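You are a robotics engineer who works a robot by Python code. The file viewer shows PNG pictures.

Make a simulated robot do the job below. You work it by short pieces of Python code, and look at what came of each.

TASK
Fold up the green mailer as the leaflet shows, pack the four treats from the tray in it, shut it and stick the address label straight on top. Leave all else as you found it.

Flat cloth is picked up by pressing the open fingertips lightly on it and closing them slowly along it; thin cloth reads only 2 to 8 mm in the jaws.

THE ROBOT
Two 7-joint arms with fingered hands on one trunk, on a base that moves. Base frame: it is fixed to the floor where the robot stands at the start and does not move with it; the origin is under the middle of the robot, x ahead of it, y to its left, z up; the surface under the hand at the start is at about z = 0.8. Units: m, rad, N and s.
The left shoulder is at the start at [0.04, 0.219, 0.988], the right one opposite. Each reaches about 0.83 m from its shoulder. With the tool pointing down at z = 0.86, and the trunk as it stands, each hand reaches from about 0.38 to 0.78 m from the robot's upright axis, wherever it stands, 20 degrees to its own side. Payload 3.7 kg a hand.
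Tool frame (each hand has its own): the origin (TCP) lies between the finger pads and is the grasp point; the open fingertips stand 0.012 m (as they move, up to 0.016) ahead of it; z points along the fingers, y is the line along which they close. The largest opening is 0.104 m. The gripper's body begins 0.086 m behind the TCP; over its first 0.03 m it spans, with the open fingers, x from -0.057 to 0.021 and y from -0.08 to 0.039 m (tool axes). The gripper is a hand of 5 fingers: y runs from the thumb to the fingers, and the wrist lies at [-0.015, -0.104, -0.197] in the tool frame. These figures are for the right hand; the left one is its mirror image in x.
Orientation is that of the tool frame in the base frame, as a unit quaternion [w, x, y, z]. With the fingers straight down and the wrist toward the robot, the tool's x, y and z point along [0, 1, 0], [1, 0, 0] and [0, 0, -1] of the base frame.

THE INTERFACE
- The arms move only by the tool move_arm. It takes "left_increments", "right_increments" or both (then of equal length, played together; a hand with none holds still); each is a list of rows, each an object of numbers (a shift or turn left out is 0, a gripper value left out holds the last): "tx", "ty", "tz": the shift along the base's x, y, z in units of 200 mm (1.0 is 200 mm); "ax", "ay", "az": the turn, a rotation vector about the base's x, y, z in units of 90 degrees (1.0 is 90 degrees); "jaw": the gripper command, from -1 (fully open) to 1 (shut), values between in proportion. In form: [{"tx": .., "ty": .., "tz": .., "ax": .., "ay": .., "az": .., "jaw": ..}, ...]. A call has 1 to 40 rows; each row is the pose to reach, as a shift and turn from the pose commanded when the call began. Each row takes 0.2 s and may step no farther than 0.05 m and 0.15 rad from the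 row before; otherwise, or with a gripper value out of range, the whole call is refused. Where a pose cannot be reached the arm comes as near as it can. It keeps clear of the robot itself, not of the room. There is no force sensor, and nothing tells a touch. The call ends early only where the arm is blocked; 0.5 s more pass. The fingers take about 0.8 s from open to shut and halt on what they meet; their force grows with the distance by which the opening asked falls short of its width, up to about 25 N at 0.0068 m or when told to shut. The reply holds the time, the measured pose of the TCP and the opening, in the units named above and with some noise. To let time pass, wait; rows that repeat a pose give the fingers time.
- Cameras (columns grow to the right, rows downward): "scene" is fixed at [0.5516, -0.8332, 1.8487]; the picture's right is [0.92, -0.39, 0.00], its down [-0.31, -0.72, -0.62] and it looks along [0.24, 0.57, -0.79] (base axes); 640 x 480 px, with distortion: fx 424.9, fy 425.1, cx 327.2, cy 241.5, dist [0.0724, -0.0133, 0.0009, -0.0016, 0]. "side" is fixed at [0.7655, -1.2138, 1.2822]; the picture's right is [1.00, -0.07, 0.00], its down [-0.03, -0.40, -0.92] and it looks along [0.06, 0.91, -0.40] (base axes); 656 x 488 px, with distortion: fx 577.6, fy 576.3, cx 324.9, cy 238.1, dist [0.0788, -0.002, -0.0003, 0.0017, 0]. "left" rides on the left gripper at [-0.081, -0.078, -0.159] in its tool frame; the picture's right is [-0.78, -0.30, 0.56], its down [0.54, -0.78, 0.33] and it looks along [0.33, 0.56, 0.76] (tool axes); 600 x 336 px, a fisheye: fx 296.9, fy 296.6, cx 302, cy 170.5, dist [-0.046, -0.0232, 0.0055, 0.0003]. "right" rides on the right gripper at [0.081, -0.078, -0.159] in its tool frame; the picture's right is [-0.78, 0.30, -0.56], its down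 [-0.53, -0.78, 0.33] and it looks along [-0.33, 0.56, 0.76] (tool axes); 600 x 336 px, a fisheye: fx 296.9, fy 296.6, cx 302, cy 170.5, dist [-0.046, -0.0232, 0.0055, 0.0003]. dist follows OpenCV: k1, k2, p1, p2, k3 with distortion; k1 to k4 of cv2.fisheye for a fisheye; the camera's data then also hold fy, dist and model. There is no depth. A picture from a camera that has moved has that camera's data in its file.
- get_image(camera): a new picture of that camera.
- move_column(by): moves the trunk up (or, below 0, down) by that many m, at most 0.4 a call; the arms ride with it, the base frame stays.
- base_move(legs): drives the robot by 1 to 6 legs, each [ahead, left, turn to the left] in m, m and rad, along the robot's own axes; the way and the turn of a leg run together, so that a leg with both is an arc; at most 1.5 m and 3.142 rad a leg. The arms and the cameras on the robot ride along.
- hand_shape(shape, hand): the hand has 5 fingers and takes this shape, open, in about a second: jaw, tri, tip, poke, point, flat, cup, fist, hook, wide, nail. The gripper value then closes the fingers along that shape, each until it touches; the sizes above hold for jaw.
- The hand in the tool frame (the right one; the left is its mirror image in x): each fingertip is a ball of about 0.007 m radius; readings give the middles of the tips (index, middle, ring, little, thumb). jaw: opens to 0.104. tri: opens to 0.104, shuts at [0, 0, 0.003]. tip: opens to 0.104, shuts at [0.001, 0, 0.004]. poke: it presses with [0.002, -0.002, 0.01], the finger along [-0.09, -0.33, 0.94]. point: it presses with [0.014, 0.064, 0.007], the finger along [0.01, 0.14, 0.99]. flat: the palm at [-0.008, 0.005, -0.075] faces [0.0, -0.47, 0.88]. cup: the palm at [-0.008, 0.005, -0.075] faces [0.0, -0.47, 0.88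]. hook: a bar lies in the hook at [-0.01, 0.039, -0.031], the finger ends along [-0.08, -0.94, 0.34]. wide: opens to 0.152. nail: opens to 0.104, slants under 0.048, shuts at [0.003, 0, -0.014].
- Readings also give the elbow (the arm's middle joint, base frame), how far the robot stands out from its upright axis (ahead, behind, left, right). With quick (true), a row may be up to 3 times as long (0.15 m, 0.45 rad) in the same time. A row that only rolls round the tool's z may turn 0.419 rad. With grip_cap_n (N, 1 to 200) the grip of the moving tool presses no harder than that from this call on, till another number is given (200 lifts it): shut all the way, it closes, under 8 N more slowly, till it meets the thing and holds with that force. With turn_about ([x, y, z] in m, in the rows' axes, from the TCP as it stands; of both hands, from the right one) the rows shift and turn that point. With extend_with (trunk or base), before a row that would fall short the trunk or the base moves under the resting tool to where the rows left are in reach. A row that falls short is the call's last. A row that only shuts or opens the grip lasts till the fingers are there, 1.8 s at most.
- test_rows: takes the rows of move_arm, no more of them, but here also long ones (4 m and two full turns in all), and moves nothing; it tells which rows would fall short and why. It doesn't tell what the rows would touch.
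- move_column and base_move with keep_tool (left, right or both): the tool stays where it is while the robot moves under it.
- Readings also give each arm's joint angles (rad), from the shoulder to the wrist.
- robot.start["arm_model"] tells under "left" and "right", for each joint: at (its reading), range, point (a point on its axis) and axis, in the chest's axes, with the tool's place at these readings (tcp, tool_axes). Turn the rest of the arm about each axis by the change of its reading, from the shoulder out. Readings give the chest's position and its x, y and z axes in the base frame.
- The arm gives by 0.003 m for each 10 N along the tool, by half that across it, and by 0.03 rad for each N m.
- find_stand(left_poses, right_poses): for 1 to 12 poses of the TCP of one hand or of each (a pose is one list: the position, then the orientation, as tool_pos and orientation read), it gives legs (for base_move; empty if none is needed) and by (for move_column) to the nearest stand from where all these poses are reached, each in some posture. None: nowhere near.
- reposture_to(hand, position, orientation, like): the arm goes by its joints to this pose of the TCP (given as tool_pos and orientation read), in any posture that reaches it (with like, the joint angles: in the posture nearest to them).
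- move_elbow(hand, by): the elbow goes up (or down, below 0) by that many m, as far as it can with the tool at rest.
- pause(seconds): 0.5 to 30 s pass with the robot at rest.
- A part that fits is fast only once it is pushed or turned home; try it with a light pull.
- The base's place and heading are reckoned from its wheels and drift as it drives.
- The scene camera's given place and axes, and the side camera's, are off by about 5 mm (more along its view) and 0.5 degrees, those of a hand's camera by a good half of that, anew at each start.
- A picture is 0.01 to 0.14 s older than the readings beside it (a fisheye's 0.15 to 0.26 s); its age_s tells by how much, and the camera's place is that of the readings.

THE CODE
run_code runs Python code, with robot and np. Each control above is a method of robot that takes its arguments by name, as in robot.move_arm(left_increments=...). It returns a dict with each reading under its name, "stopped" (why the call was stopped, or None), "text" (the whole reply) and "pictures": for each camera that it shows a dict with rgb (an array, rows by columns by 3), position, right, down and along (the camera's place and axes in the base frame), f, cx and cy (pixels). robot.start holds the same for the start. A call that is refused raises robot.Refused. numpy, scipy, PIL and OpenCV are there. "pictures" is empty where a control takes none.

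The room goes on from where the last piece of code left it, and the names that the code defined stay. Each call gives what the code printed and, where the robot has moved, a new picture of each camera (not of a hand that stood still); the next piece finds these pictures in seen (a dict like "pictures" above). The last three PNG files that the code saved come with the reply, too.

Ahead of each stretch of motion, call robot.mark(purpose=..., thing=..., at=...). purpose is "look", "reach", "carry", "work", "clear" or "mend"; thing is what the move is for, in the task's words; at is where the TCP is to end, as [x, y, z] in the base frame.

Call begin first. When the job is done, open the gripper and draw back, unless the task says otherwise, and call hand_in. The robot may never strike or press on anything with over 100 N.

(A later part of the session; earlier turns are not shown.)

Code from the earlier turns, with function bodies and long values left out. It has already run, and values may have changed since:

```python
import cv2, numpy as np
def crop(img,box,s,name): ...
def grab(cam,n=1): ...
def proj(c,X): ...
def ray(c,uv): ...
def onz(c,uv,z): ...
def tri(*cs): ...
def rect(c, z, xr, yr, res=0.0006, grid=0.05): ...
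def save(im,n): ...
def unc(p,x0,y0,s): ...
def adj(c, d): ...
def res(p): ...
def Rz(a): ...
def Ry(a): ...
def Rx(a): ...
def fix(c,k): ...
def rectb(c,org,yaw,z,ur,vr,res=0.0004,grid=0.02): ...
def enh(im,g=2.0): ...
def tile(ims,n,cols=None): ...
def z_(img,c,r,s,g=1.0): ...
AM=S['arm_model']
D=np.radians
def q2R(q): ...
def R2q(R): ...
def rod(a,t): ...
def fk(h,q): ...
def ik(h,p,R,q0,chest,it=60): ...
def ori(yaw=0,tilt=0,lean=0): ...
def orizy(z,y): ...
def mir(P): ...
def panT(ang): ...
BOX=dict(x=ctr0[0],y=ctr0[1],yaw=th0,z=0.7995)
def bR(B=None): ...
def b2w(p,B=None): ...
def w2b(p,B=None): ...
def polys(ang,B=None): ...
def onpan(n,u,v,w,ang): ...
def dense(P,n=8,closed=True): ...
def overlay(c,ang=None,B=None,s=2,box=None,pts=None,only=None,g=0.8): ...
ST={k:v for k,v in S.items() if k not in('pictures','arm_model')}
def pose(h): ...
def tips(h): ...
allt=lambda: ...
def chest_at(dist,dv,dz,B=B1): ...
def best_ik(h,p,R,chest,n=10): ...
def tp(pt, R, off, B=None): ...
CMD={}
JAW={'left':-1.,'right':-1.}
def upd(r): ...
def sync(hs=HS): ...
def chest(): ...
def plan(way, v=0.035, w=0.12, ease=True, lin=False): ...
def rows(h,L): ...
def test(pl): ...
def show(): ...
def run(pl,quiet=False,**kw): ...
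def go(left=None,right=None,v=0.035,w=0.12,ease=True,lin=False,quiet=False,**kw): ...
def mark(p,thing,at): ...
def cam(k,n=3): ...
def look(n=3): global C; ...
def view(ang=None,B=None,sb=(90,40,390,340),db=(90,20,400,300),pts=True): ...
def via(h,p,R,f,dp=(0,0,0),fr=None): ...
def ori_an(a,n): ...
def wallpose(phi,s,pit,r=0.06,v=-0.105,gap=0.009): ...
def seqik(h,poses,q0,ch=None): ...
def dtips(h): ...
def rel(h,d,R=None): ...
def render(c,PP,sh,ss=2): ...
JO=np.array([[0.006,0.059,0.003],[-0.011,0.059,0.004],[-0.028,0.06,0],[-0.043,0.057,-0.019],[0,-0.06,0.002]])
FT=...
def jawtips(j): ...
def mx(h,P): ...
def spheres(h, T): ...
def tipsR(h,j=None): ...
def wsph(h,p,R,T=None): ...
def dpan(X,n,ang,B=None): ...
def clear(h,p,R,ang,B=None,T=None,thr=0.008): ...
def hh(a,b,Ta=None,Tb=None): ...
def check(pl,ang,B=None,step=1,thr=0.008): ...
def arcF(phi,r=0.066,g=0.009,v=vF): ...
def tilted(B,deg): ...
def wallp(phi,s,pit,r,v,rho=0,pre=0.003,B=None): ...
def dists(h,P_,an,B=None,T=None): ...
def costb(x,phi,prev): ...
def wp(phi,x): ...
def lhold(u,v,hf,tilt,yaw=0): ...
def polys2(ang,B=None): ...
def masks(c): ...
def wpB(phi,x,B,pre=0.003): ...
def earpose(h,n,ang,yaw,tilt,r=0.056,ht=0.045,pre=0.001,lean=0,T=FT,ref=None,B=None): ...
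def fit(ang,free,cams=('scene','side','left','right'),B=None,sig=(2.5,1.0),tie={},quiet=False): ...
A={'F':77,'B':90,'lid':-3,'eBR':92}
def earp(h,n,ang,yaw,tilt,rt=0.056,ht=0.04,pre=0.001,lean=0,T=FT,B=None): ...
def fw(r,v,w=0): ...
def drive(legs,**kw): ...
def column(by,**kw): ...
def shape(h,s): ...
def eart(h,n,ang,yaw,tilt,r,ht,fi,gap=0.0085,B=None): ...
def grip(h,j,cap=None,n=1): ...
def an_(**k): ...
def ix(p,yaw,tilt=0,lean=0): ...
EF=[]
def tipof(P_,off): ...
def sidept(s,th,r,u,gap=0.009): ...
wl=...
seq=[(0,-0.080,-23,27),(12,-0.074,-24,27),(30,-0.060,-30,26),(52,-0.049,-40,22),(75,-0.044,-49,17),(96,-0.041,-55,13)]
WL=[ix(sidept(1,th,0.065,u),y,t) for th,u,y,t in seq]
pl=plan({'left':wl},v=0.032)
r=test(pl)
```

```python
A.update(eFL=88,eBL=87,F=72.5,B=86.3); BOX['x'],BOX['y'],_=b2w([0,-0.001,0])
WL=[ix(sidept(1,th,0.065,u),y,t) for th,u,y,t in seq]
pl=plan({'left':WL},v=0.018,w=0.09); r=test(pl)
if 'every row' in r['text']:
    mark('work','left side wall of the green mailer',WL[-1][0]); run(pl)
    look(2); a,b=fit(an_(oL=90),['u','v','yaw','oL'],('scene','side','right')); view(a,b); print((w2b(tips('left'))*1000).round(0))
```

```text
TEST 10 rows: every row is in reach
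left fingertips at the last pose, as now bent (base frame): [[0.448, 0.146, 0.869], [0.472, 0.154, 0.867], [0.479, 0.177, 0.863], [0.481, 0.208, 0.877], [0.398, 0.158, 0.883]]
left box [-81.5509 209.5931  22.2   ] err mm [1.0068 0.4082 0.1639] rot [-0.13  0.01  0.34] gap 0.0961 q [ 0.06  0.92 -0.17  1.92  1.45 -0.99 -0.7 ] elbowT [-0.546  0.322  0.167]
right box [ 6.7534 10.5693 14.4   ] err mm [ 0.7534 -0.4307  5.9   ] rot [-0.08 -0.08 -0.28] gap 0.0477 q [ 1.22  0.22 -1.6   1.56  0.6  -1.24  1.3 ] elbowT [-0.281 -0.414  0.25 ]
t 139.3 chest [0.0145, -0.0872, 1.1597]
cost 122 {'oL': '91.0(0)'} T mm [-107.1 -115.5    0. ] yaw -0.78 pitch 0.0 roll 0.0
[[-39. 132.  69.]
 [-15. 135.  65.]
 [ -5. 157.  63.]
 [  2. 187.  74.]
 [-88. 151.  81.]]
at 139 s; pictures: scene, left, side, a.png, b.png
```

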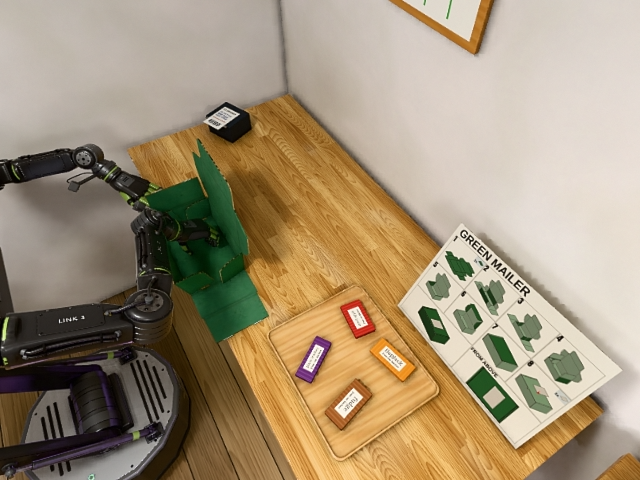

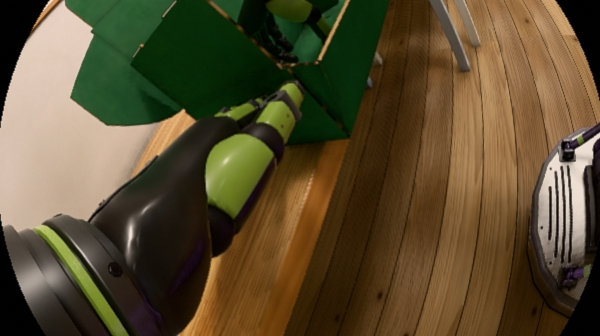

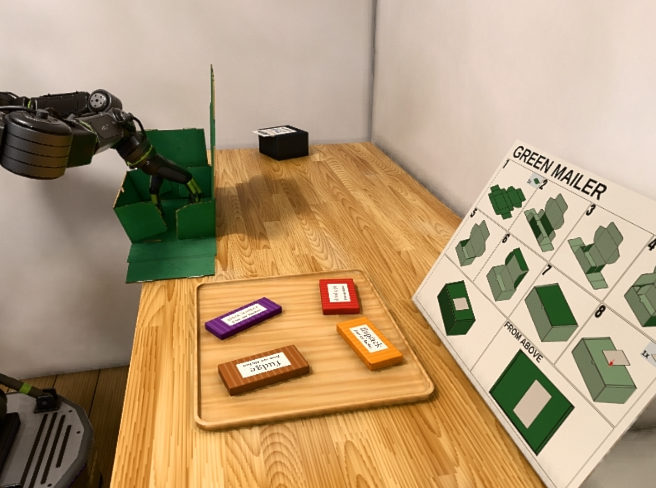

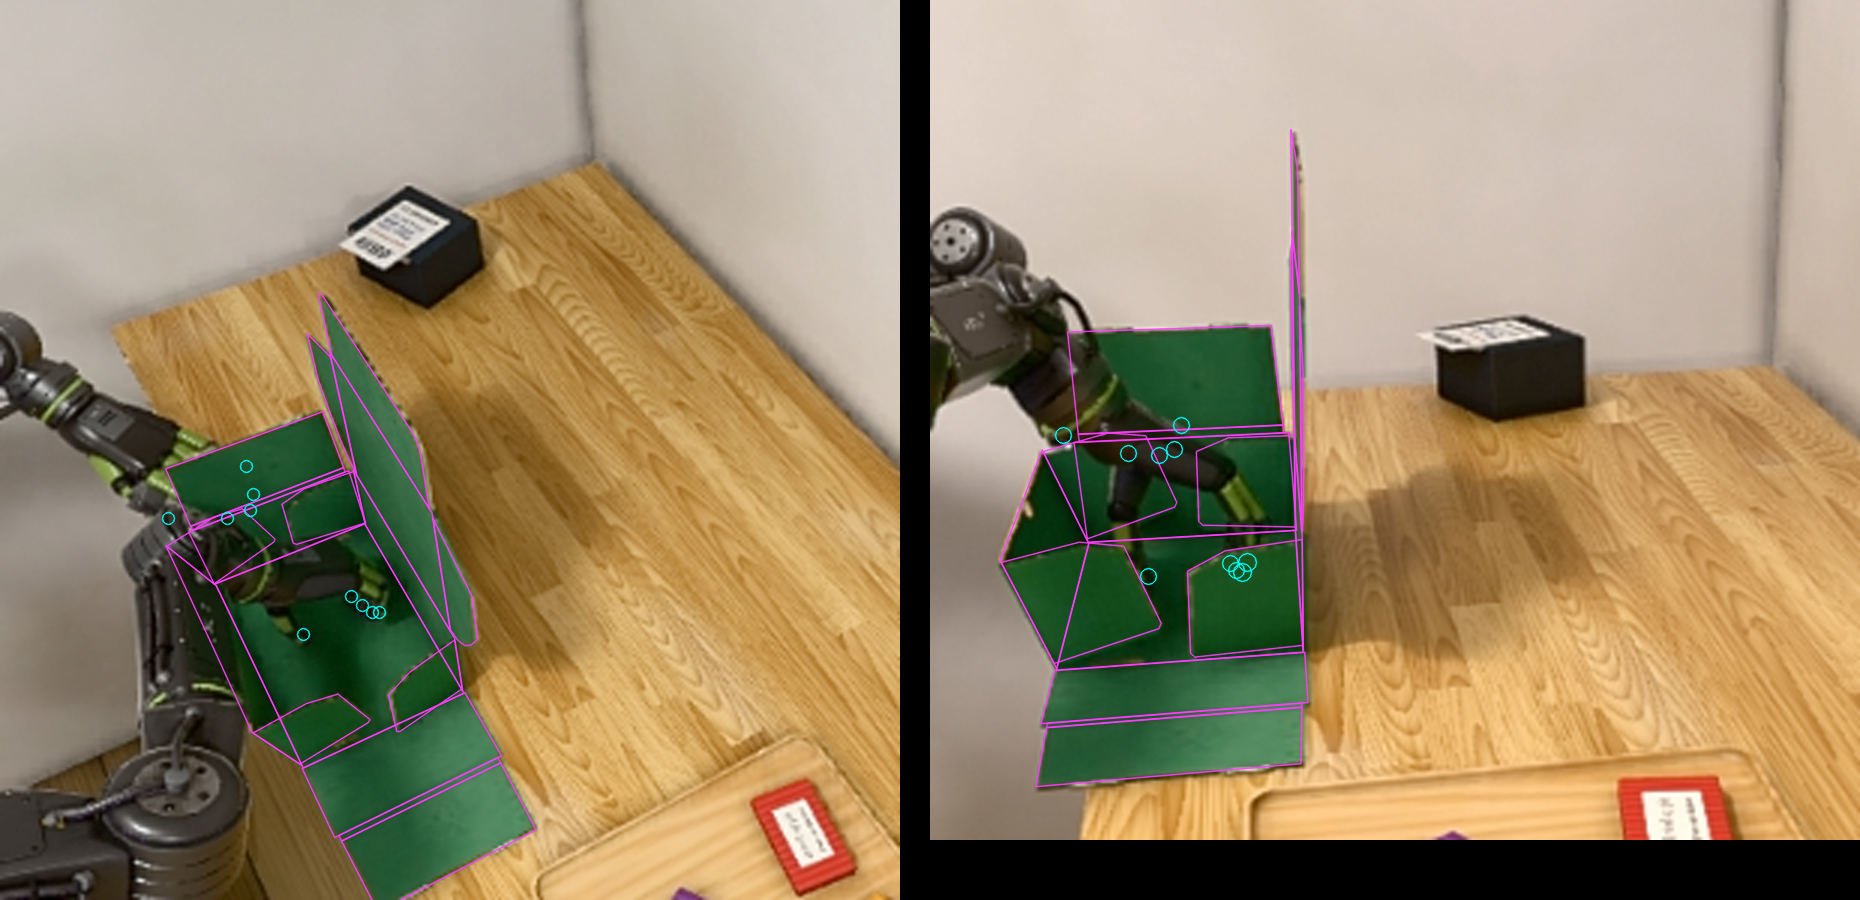

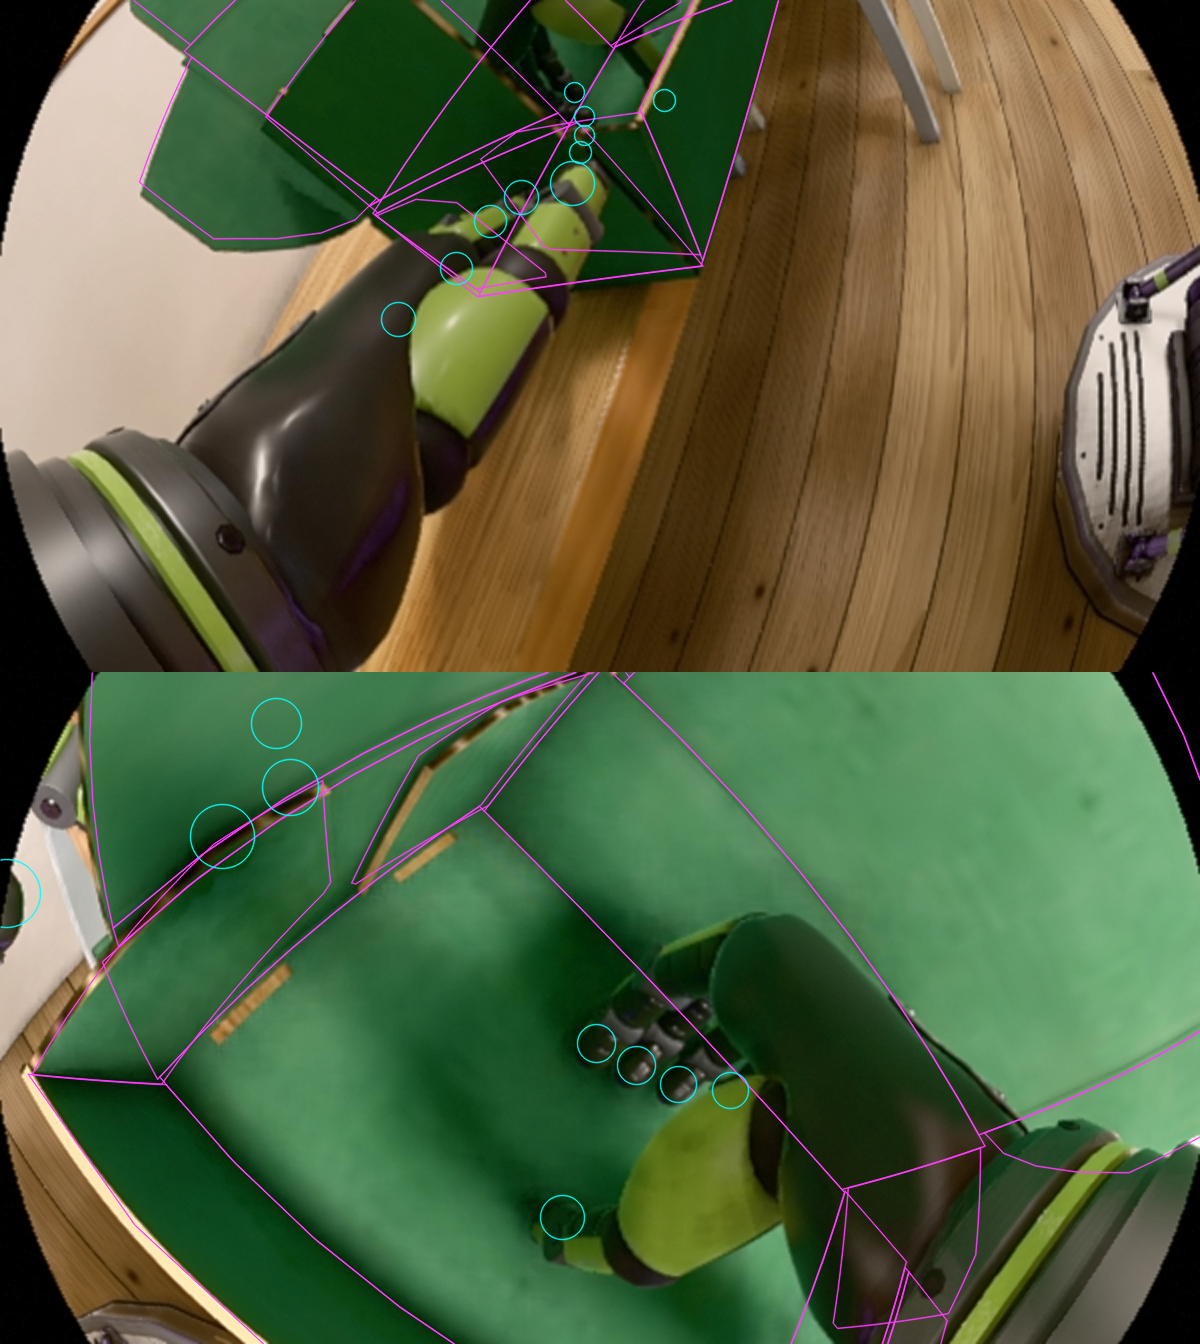

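```python
BOX.update(b)
def ixh(h,p,yaw,tilt=0,lean=0): return tp(p,ori(yaw,tilt,lean),mx(h,FT[0]))
def flappt(s,al,ph,r,gap=0.009,u=0.):
    al,ph=D(al),D(ph); e=lambda a:np.array([np.cos(a),np.sin(a)])
    q=0.0835*e(al)+0.0065*e(al+ph/2)+r*e(al+ph)+gap*e(al+ph-np.pi/2)
    return np.array([u,s*(0.1285+q[0]),q[1]])
def rollpose(h,al,ph,r,T=None,tilt=None,j=None,yaw=90,u=0.0,gap=0.009):
    # middle fingertip on the flap; thumb tip at T=(d,h) or tilt/jaw given
    s=1 if h=='left' else -1; F=flappt(s,al,ph,r,gap,u)
    if T is not None:
        dv=np.array([T[0]-(s*F[1]-0.1285),F[2]-T[1]]); tilt=np.degrees(np.arctan2(dv[1],dv[0])); j=float(np.clip(1-2*(np.linalg.norm(dv)-0.015)/0.104,-1,1))
    JT=jawtips(j); off=mx(h,(JT[0]+JT[1])/2)
    return tp(F,ori(-s*yaw,tilt),off)+(j,)
RS=[(53,0,0.066,None,52,-0.5,66,-0.02),(72,14,0.066,None,54,-0.55,76,-0.012),(90,32,0.066,None,54,-0.6,86,-0.008),(90,60,0.066,(0.014,0.062),None,None,90,-0.006),(90,90,0.066,(0.010,0.062),None,None,90,-0.006),
    (90,120,0.065,(0.008,0.050),None,None,90,-0.006),(90,150,0.062,(0.008,0.036),None,None,90,-0.006),(90,168,0.058,(0.008,0.029),None,None,90,-0.006),(90,180,0.056,(0.008,0.027),None,None,90,-0.006)]
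def rang(h,al,ph,**k):
    S='L' if h=='left' else 'R'; return an_(**{'o'+S:al,'s'+S:ph/2,'i'+S:ph/2},**k)
A.update(oL=55)
for PHt,yw in (([0.004,0.04,0.008],-20),([0.004,0.035,0.008],-30)):
    H=tp(PHt,ori(yw,0),[0,0,0]); print('HOLD',PHt,yw)
    for x in RS:
        P_=rollpose('right',*x); ang=rang('right',x[0],x[1],eBR=90,eFR=90)
        print(x[:2],'j %.2f'%P_[2],w2b(P_[0]).round(3),clear('right',P_[0],P_[1],ang,None,jawtips(P_[2])),'|',clear('left',*H,ang,None,jawtips(0.1),0.015)[1:-1],hh(H,P_,jawtips(0.1),jawtips(P_[2])))
seqik('right',[(str(x[:2]),rollpose('right',*x)[:2]) for x in RS],ST['right_joint angles']);
seqik('left',[(str(x[:2]),rollpose('left',*x)[:2]) for x in RS],ST['left_joint angles']);
```

```text
HOLD [0.004, 0.04, 0.008] -20
(53, 0) j -0.50 [-0.035 -0.257  0.085] ['iR-f0 -3'] | [] cam/f0 203
(72, 14) j -0.55 [-0.022 -0.198  0.115] ['iR-f0 -2'] | [] cam/f0 147
(90, 32) j -0.60 [-0.013 -0.131  0.113] ['iR-f0 0'] | [] cam/f0 95
(90, 60) j -0.59 [-0.009 -0.11   0.099] ['oR-th 6', 'iR-f1 -0'] | [] cam/f0 86
(90, 90) j -0.40 [-0.009 -0.099  0.083] ['oR-th 1', 'sR-th 7', 'iR-f1 -0'] | [] palm/f2 64
(90, 120) j -0.16 [-0.009 -0.099  0.06 ] ['eFR-th 5', 'oR-th -1', 'sR-th 3', 'iR-f1 -0'] | [] palm/f1 58
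(90, 150) j 0.27 [-0.009 -0.109  0.04 ] ['eFR-th 3', 'oR-th -1', 'sR-th 2', 'iR-f1 0'] | [] palm/f1 65
(90, 168) j 0.61 [-0.009 -0.118  0.033] ['eFR-th 2', 'oR-th -1', 'sR-th 6', 'iR-f1 0'] | [] palm/f1 81
(90, 180) j 0.84 [-0.009 -0.124  0.031] ['eBR-f1 4', 'eFR-th 2', 'oR-th -1', 'iR-f0 0'] | [] palm/f1 91
HOLD [0.004, 0.035, 0.008] -30
(53, 0) j -0.50 [-0.035 -0.257  0.085] ['iR-f0 -3'] | [] cam/f0 219
(72, 14) j -0.55 [-0.022 -0.198  0.115] ['iR-f0 -2'] | [] cam/f0 163
(90, 32) j -0.60 [-0.013 -0.131  0.113] ['iR-f0 0'] | [] cam/f0 110
(90, 60) j -0.59 [-0.009 -0.11   0.099] ['oR-th 6', 'iR-f1 -0'] | [] palm/f1 80
(90, 90) j -0.40 [-0.009 -0.099  0.083] ['oR-th 1', 'sR-th 7', 'iR-f1 -0'] | [] palm/f2 57
(90, 120) j -0.16 [-0.009 -0.099  0.06 ] ['eFR-th 5', 'oR-th -1', 'sR-th 3', 'iR-f1 -0'] | [] palm/f1 50
(90, 150) j 0.27 [-0.009 -0.109  0.04 ] ['eFR-th 3', 'oR-th -1', 'sR-th 2', 'iR-f1 0'] | [] palm/f1 57
(90, 168) j 0.61 [-0.009 -0.118  0.033] ['eFR-th 2', 'oR-th -1', 'sR-th 6', 'iR-f1 0'] | [] f0/f1 72
(90, 180) j 0.84 [-0.009 -0.124  0.031] ['eBR-f1 4', 'eFR-th 2', 'oR-th -1', 'iR-f0 0'] | [] f0/f2 81
(53, 0)  [ 0.67  1.15 -1.14  1.5   0.04  0.87  1.02] err 0.000 elb [-0.48 -0.65  0.25] wr [-0.22 -0.58  0.12]
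(72, 14) [ 0.83  1.01 -1.2   1.44 -0.09  0.94  1.18] err 0.000 elb [-0.44 -0.63  0.24] wr [-0.17 -0.53  0.15]
(90, 32) [ 0.95  0.8  -1.26  1.3  -0.19  1.03  1.25] err 0.000 elb [-0.38 -0.58  0.23] wr [-0.13 -0.47  0.14]
(90, 60) [ 1.07  0.74 -1.38  1.28 -0.33  1.    1.38] err 0.000 elb [-0.36 -0.57  0.24] wr [-0.11 -0.44  0.17]
(90, 90) [ 1.33  0.71 -1.63  1.4  -0.62  0.82  1.71] err 0.000 elb [-0.33 -0.56  0.3 ] wr [-0.1  -0.39  0.22]
(90, 120) [ 1.48  0.63 -1.83  1.42 -0.81  0.77  1.95] err 0.000 elb [-0.31 -0.54  0.33] wr [-0.1  -0.35  0.24]
(90, 150) [ 1.55  0.56 -1.95  1.41 -0.92  0.76  2.07] err 0.000 elb [-0.3  -0.52  0.35] wr [-0.1  -0.33  0.24]
(90, 168) [ 1.53  0.58 -1.94  1.41 -0.91  0.76  2.04] err 0.000 elb [-0.3  -0.53  0.34] wr [-0.1  -0.34  0.23]
(90, 180) [ 1.52  0.6  -1.93  1.41 -0.9   0.77  2.01] err 0.000 elb [-0.31 -0.53  0.34] wr [-0.1  -0.35  0.23]
(53, 0)  [ 0.26  0.7   0.02  1.27  2.22 -1.37 -1.53] err 0.000 elb [-0.5   0.28  0.13] wr [-0.21  0.35  0.12]
(72, 14) [ 0.43  0.64 -0.11  1.24  2.21 -1.44 -1.47] err 0.000 elb [-0.45  0.26  0.13] wr [-0.16  0.3   0.15]
(90, 32) [ 0.58  0.52 -0.26  1.15  2.16 -1.52 -1.49] err 0.000 elb [-0.41  0.22  0.14] wr [-0.12  0.24  0.14]
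(90, 60) [ 0.67  0.51 -0.37  1.15  2.04 -1.52 -1.44] err 0.000 elb [-0.39  0.22  0.15] wr [-0.1   0.21  0.17]
(90, 90) [ 0.76  0.56 -0.55  1.32  1.79 -1.43 -1.23] err 0.000 elb [-0.38  0.23  0.17] wr [-0.1   0.16  0.22]
(90, 120) [ 0.83  0.56 -0.69  1.38  1.59 -1.43 -1.1 ] err 0.000 elb [-0.36  0.23  0.18] wr [-0.1   0.12  0.24]
(90, 150) [ 0.87  0.56 -0.77  1.39  1.48 -1.45 -1.04] err 0.000 elb [-0.36  0.23  0.19] wr [-0.1   0.1   0.24]
(90, 168) [ 0.85  0.57 -0.76  1.37  1.49 -1.44 -1.08] err 0.000 elb [-0.36  0.23  0.19] wr [-0.1   0.11  0.23]
(90, 180) [ 0.84  0.58 -0.75  1.36  1.5  -1.44 -1.1 ] err 0.000 elb [-0.36  0.23  0.19] wr [-0.1   0.12  0.23]
at 139 s; pictures: none, as the robot has not moved
```

```python
w1=[ix(sidept(1,70,0.066,-0.047,0.010),-52,13),ix(sidept(1,50,0.068,-0.075,0.013),-47,13)]
wl=[ix([-0.122,0.188,0.062],-45,13),ix([-0.112,0.150,0.128],-42,10),tp([-0.085,0.125,0.135],ori(-34,4),[0,0,0])]
HR=CMD['right']
wr=[(HR[0]+[0,0,0.04],HR[1]),tp([-0.035,-0.085,0.125],ori(22,4),[0,0,0]),tp([-0.15,-0.215,0.085],ori(32,14),[0,0,0])]
p1=plan({'left':w1},v=0.025); check(p1,lambda s:an_(oL=max(55,90-50*s)))
sv=dict(CMD); CMD['left']=w1[-1]
p2=plan({'left':wl,'right':wr},v=0.035); check(p2,A); CMD.update(sv)
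print(clear('right',*wr[-1],A,None,FT,0.03),clear('left',*wl[-1],A,None,JO,0.03))
pl={'left':p1['left']+p2['left'],'right':[HR+(JAW['right'],)]*len(p1['left'])+p2['right']}; test(pl)
seqik('left',[('w%d'%i,p) for i,p in enumerate(w1+wl)],ST['left_joint angles']);
seqik('right',[('w%d'%i,p) for i,p in enumerate(wr)],ST['right_joint angles']);
```

```text
0 th/cam 99  l:[]
1 th/cam 114  l:[]
2 th/cam 126  l:['oL-f0 7']
3 th/cam 131  l:[]
0 f0/cam 140  l:[] r:[]
1 f0/cam 153  l:[] r:[]
2 f0/cam 166  l:[] r:[]
3 f0/cam 184  l:['iL-f2 8'] r:[]
4 th/cam 199  l:['iL-f2 4'] r:[]
5 th/cam 211  l:['iL-f3 2'] r:[]
6 th/cam 219  l:[] r:[]
7 f0/f0 226  l:[] r:[]
8 f0/f0 227  l:[] r:[]
9 f0/f0 235  l:[] r:[]
10 th/f0 243  l:[] r:[] IK0.002
11 th/f0 251  l:[] r:[] IK0.010
[] []
TEST 16 rows: every row is in reach
left fingertips at the last pose, as now bent (base frame): [[0.491, 0.078, 0.97], [0.51, 0.091, 0.964], [0.51, 0.115, 0.964], [0.502, 0.145, 0.979], [0.442, 0.069, 0.988]]
right fingertips at the last pose, as now bent (base frame): [[0.41, -0.194, 0.89], [0.423, -0.206, 0.891], [0.433, -0.22, 0.895], [0.441, -0.231, 0.907], [0.369, -0.239, 0.876]]
w0       [ 0.01  0.94 -0.13  1.88  1.49 -0.96 -0.75] err 0.000 elb [-0.56  0.33  0.17] wr [-0.27  0.25  0.18]
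w1       [-0.25  0.99  0.01  1.97  1.48 -0.83 -0.72] err 0.000 elb [-0.6   0.34  0.18] wr [-0.32  0.26  0.17]
w2       [-0.6   1.03  0.28  2.15  1.49 -0.75 -0.68] err 0.000 elb [-0.65  0.35  0.22] wr [-0.37  0.26  0.19]
w3       [-0.49  1.18  0.28  2.37  1.28 -0.84 -0.15] err 0.000 elb [-0.61  0.37  0.25] wr [-0.37  0.21  0.27]
w4       [ 0.62  0.83 -0.55  2.25  0.94 -1.41  0.35] err 0.000 elb [-0.43  0.3   0.19] wr [-0.28  0.09  0.32]
w0       [ 1.27  0.22 -1.57  1.59  0.67 -1.29  1.27] err 0.000 elb [-0.28 -0.42  0.27] wr [-0.2  -0.13  0.25]
w1       [ 1.38  0.65 -1.51  2.06  0.78 -1.25  1.13] err 0.000 elb [-0.32 -0.54  0.31] wr [-0.25 -0.26  0.31]
w2       [ 1.12  1.38 -1.62  2.48  0.35 -0.72  1.06] err 0.010 elb [-0.51 -0.67  0.32] wr [-0.38 -0.42  0.25]
at 139 s; pictures: scene, side
```

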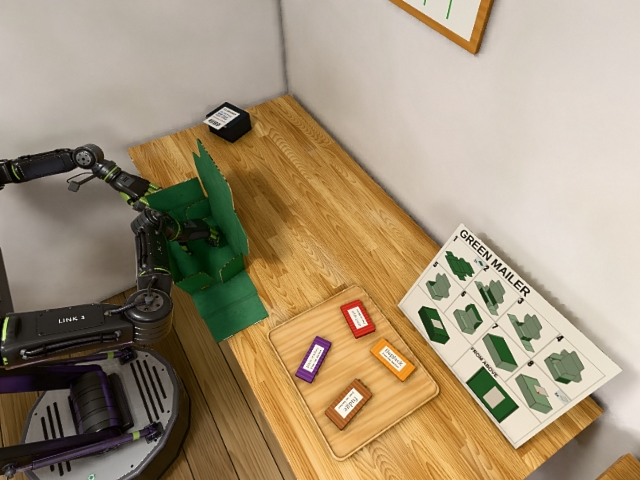

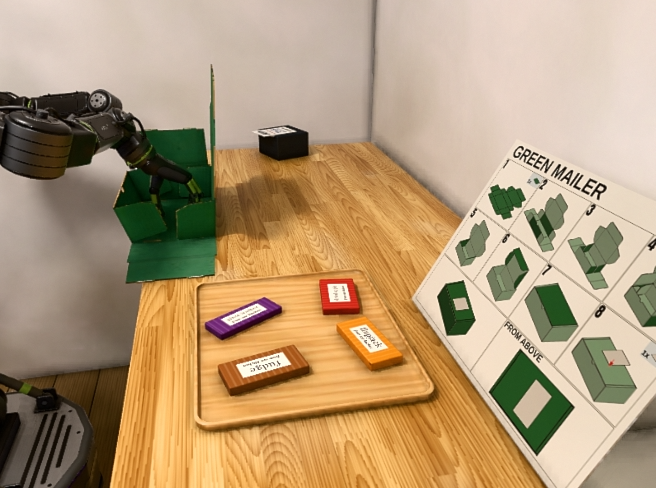

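```python
wl=[ix([-0.126,0.186,0.060],-45,12),ix([-0.120,0.138,0.124],-45,7),tp([-0.085,0.125,0.135],ori(-34,3),[0,0,0])]
wr=[(HR[0]+[0,0,0.04],HR[1]),tp([-0.025,-0.085,0.128],ori(26,3),[0,0,0]),tp([-0.115,-0.235,0.070],ori(42,13),[0,0,0])]
sv=dict(CMD); CMD['left']=w1[-1]
p2=plan({'left':wl,'right':wr},v=0.035); check(p2,A); CMD.update(sv)
print(clear('right',*wr[-1],A,None,FT,0.03),clear('left',*wl[-1],A,None,JO,0.03))
pl={'left':p1['left']+p2['left'],'right':[HR+(JAW['right'],)]*len(p1['left'])+p2['right']}; r=test(pl)
if 'every row' in r['text']:
    mark('clear','left side wall of the green mailer',wl[-1][0]); run(pl)
    mark('reach','green mailer: left hand to hold the floor, right hand to the right side wall',wr[-1][0])
    shape('left','jaw'); shape('right','flat')
    look(2); a,b=fit(A,['u','v','yaw','oL','F','B'],('scene','side','left')); view(a,b)
```

```text
0 f0/cam 140  l:[] r:[]
1 f0/cam 154  l:[] r:[]
2 f0/cam 167  l:[] r:[]
3 f0/cam 185  l:[] r:[]
4 th/cam 202  l:['iL-f3 6'] r:[]
5 th/cam 214  l:[] r:[]
6 f1/f0 222  l:[] r:[]
7 f0/f0 223  l:[] r:[]
8 f0/f0 226  l:[] r:[]
9 f0/f0 237  l:[] r:[]
10 th/f0 254  l:[] r:[]
11 th/f0 263  l:[] r:[]
[] []
TEST 16 rows: every row is in reach
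left fingertips at the last pose, as now bent (base frame): [[0.492, 0.077, 0.968], [0.51, 0.091, 0.962], [0.51, 0.115, 0.962], [0.502, 0.145, 0.977], [0.443, 0.068, 0.987]]
right fingertips at the last pose, as now bent (base frame): [[0.443, -0.207, 0.875], [0.458, -0.216, 0.875], [0.47, -0.228, 0.879], [0.48, -0.237, 0.891], [0.41, -0.258, 0.862]]
left box [-84.9401 123.5035 136.7   ] err mm [ 0.0599 -1.4965  1.7   ] rot [-0.12 -0.21 -0.09] gap 0.0 q [ 0.61  0.79 -0.52  2.25  0.95 -1.46  0.33] elbowT [-0.429  0.293  0.18 ]
right box [-114.1456 -237.1996   70.4   ] err mm [ 0.8544 -2.1996  0.4   ] rot [ 0.15  0.09 -0.2 ] gap 0.0468 q [ 1.14  1.38 -1.58  2.29  0.81 -0.48  0.52] elbowT [-0.502 -0.676  0.326]
t 143.6 chest [0.0155, -0.091, 1.1592]
cost 75 {'oL': '52.7(0)', 'F': '74.9(0)', 'B': '86.5(0)'} T mm [-106.3 -115.     0. ] yaw -0.96 pitch 0.0 roll 0.0
at 146 s; pictures: scene, right, left, side, a.png, b.png
```

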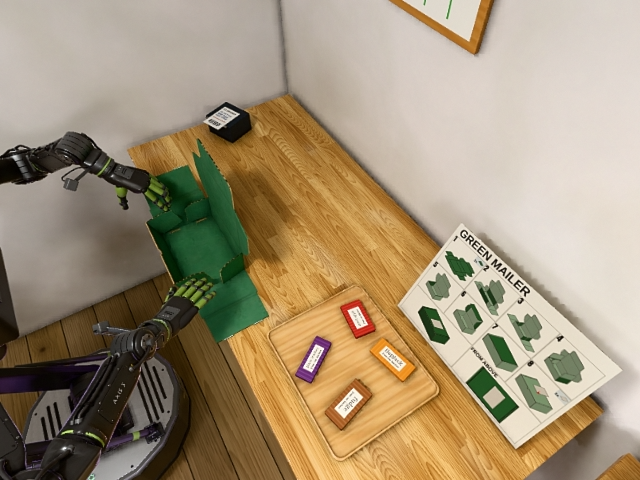

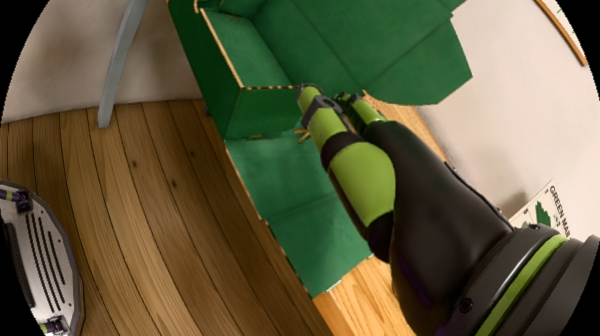

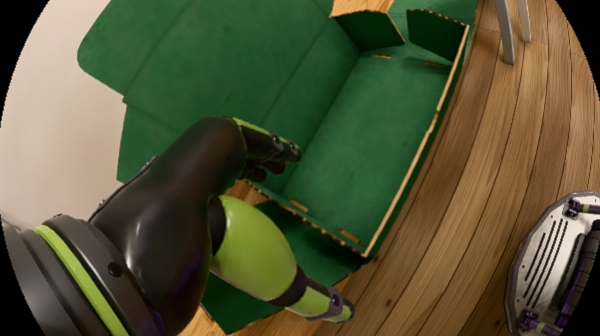

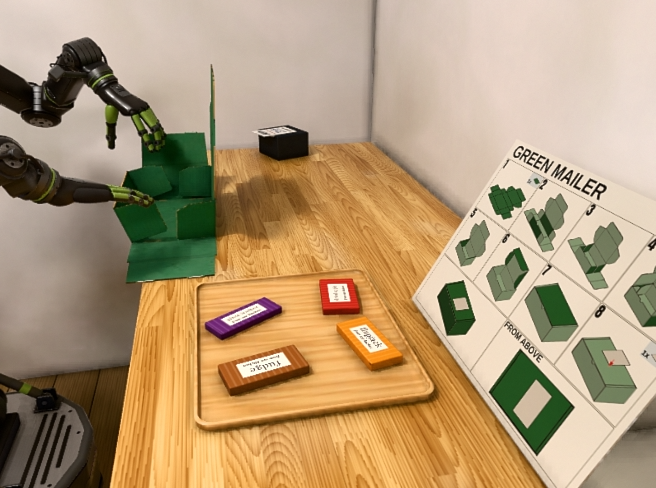

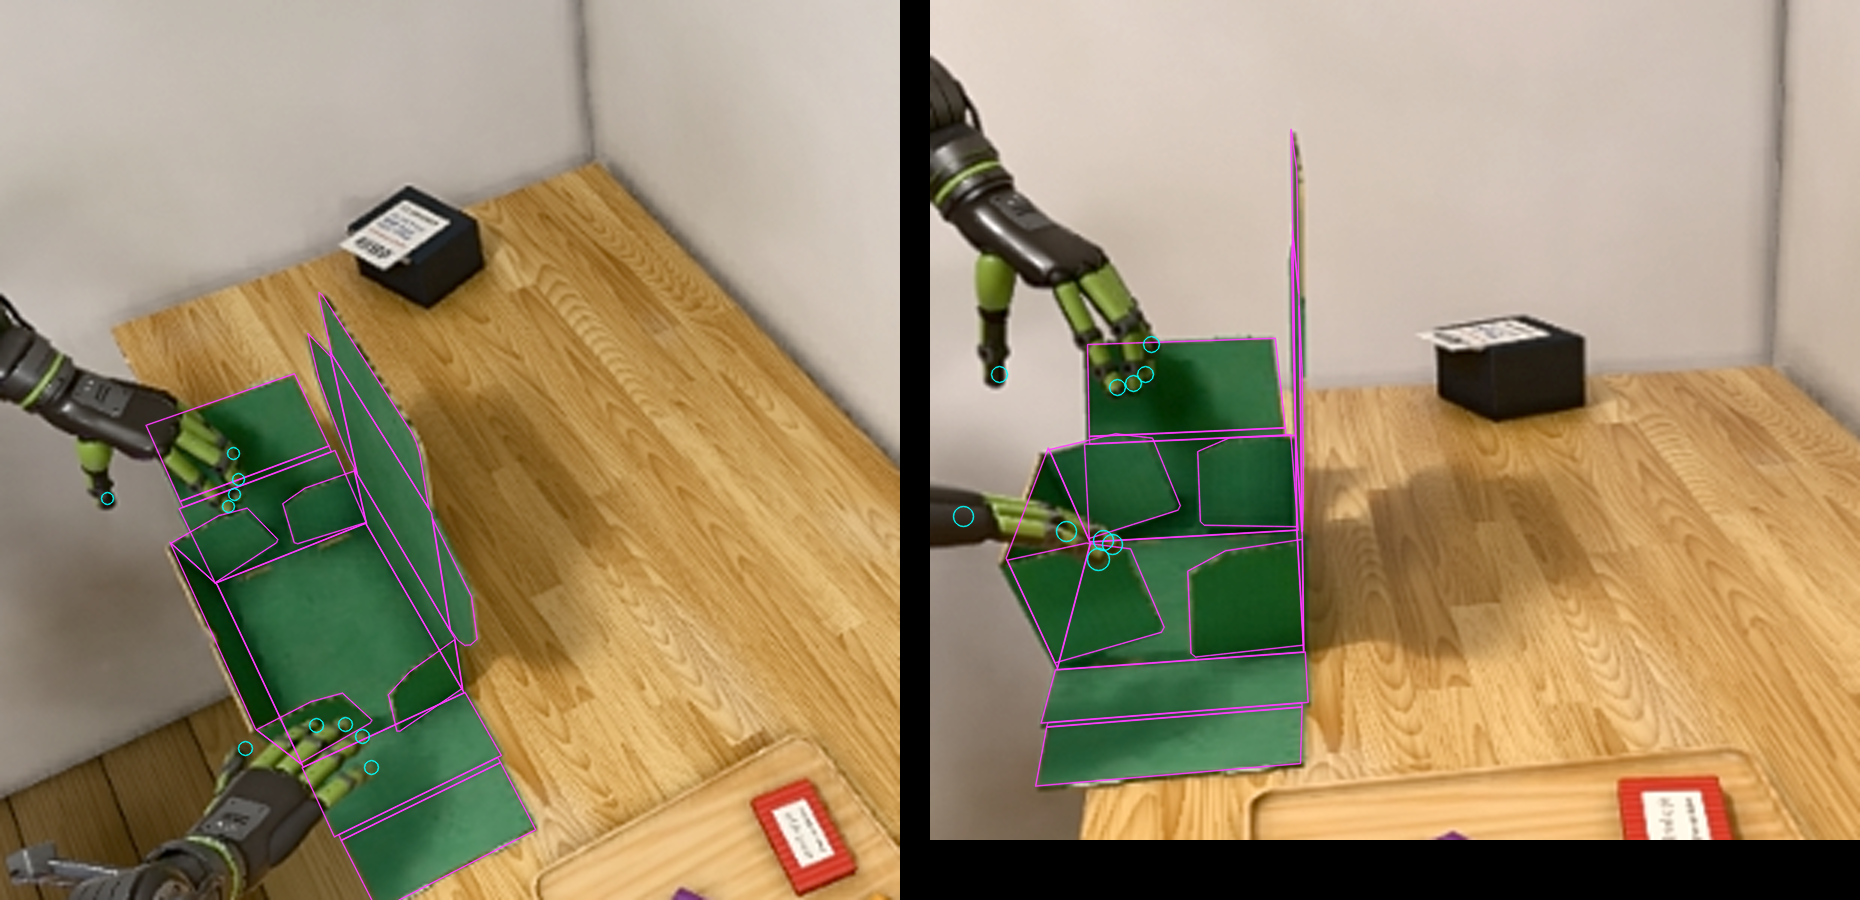

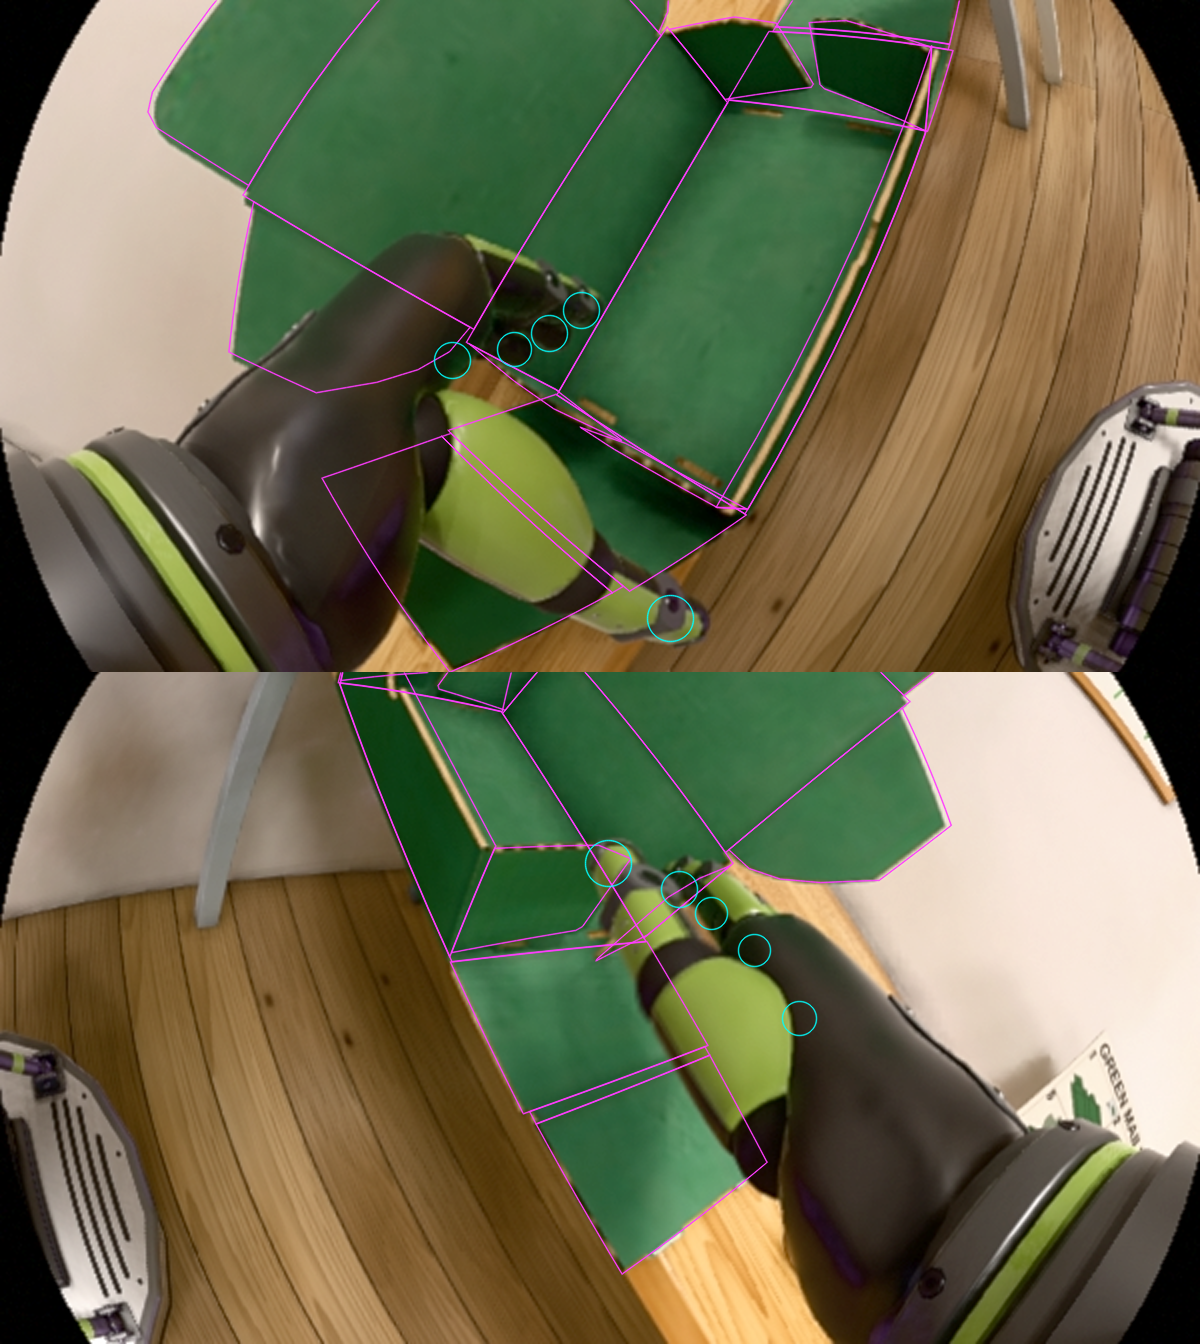

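```python
BOX.update(b); A.update(oL=52.7,F=73,B=86.5)
PHL=np.array([0.004,0.035,0.0075]); RhL=ori(-24,0)
wl=[tp([-0.050,0.085,0.128],ori(-30,2),[0,0,0])+(-0.5,),
    tp([-0.012,0.048,0.102],ori(-26,1),[0,0,0])+(0.1,),
    tp(PHL+[-0.002,0.001,0.045],RhL,[0,0,0])+(0.1,),
    tp(PHL+[0,0,0.004],RhL,[0,0,0])+(0.1,)]
print(w2b(tips('right')[0]))
wr=[ixh('right',[-0.105,-0.192,0.042],42,20),ixh('right',[-0.120,-0.196,-0.002],35,26),ixh('right',[-0.108,-0.196,-0.021],29,29),ixh('right',[-0.081,-0.194,-0.021],26,29)]
seqR=[(0,-0.080,26,29),(12,-0.074,27,29),(30,-0.060,33,27),(52,-0.049,42,23),(75,-0.044,50,18),(92.5,-0.041,56,14)]
WR=[ixh('right',sidept(-1,th,0.065,u),y,t) for th,u,y,t in seqR]
seqik('right',[('w%d'%i,p) for i,p in enumerate(wr+WR)],ST['right_joint angles']);
pl=plan({'left':wl,'right':wr},v=0.03); check(pl,A); r=test(pl)
if 'every row' in r['text']:
    mark('reach','right side wall of the green mailer',wr[-1][0]); run(pl)
    look(2); view(A); print((w2b(tips('right'))*1000).round(0),(w2b(tips('left'))*1000).round(0))
```

```text
[-0.0569 -0.1728  0.1124]
w0       [ 0.43  1.4  -1.26  2.19 -0.36 -0.21  1.37] err 0.000 elb [-0.54 -0.68  0.29] wr [-0.38 -0.49  0.14]
w1       [-0.11  1.22 -0.89  2.09 -1.1  -0.32  1.91] err 0.000 elb [-0.58 -0.66  0.23] wr [-0.43 -0.47  0.07]
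w2       [-0.15  1.09 -0.88  2.   -1.19 -0.41  1.95] err 0.000 elb [-0.59 -0.64  0.2 ] wr [-0.43 -0.45  0.03]
w3       [-0.07  1.04 -0.91  1.98 -1.02 -0.44  1.81] err 0.000 elb [-0.58 -0.64  0.18] wr [-0.41 -0.44  0.03]
w4       [-0.05  1.07 -0.92  2.02 -0.96 -0.46  1.77] err 0.000 elb [-0.57 -0.64  0.19] wr [-0.41 -0.44  0.05]
w5       [-0.01  1.11 -0.93  2.05 -0.9  -0.44  1.73] err 0.000 elb [-0.57 -0.65  0.2 ] wr [-0.41 -0.44  0.06]
w6       [ 0.16  1.19 -1.    2.06 -0.68 -0.32  1.61] err 0.000 elb [-0.54 -0.66  0.23] wr [-0.37 -0.46  0.09]
w7       [ 0.66  1.26 -1.39  2.05 -0.22 -0.18  1.28] err 0.000 elb [-0.5  -0.67  0.27] wr [-0.33 -0.48  0.13]
w8       [ 1.39  1.2  -2.06  2.03  0.25 -0.1   0.98] err 0.000 elb [-0.45 -0.66  0.32] wr [-0.29 -0.47  0.16]
w9       [ 1.73  1.04 -2.4   1.99  0.41 -0.03  0.94] err 0.000 elb [-0.4  -0.64  0.37] wr [-0.26 -0.46  0.19]
0 f0/f0 249  l:[] r:[]
1 f0/f0 256  l:[] r:[]
2 f0/f0 262  l:[] r:[]
3 f0/f0 266  l:[] r:[]
4 f0/f0 269  l:[] r:[]
5 f0/f0 268  l:[] r:[]
6 f0/f0 261  l:[] r:[]
7 f0/f0 249  l:[] r:[]
8 f0/f0 234  l:[] r:[]
9 f0/f0 227  l:['base-f1 -1', 'table-f1 1'] r:['iR-f2 6', 'table-f1 6']
TEST 10 rows: every row is in reach
left fingertips at the last pose, as now bent (base frame): [[0.567, 0.029, 0.811], [0.572, 0.045, 0.81], [0.578, 0.06, 0.814], [0.58, 0.076, 0.833], [0.456, 0.068, 0.813]]
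right fingertips at the last pose, as now bent (base frame): [[0.457, -0.187, 0.784], [0.478, -0.199, 0.783], [0.483, -0.223, 0.784], [0.473, -0.255, 0.783], [0.403, -0.188, 0.784]]
left box [ 6.1047 33.0225 12.4   ] err mm [ 2.1047 -1.9775  0.9   ] rot [ 0.17 -0.3   0.09] gap 0.0462 q [ 0.66  0.41 -0.82  1.75  0.5  -1.3   0.43] elbowT [-0.386  0.183  0.133]
right box [-143.8785 -236.603   -87.2   ] err mm [-2.3184 -0.8273 -0.0373] rot [0.26 0.05 0.04] gap 0.0959 q [-0.01  1.08 -0.99  1.99 -1.06 -0.48  1.88] elbowT [-0.569 -0.64   0.196]
t 150.5 chest [0.0147, -0.0905, 1.1588]
[[ -84. -195.  -19.]
 [ -64. -210.  -19.]
 [ -63. -234.  -18.]
 [ -76. -265.  -20.]
 [-138. -189.  -18.]] [[ 31.  15.   8.]
 [ 39.  30.   9.]
 [ 46.  45.  13.]
 [ 54.  58.  25.]
 [-21.  45.  10.]]
at 150 s; pictures: scene, right, left, side, a.png, b.png
```

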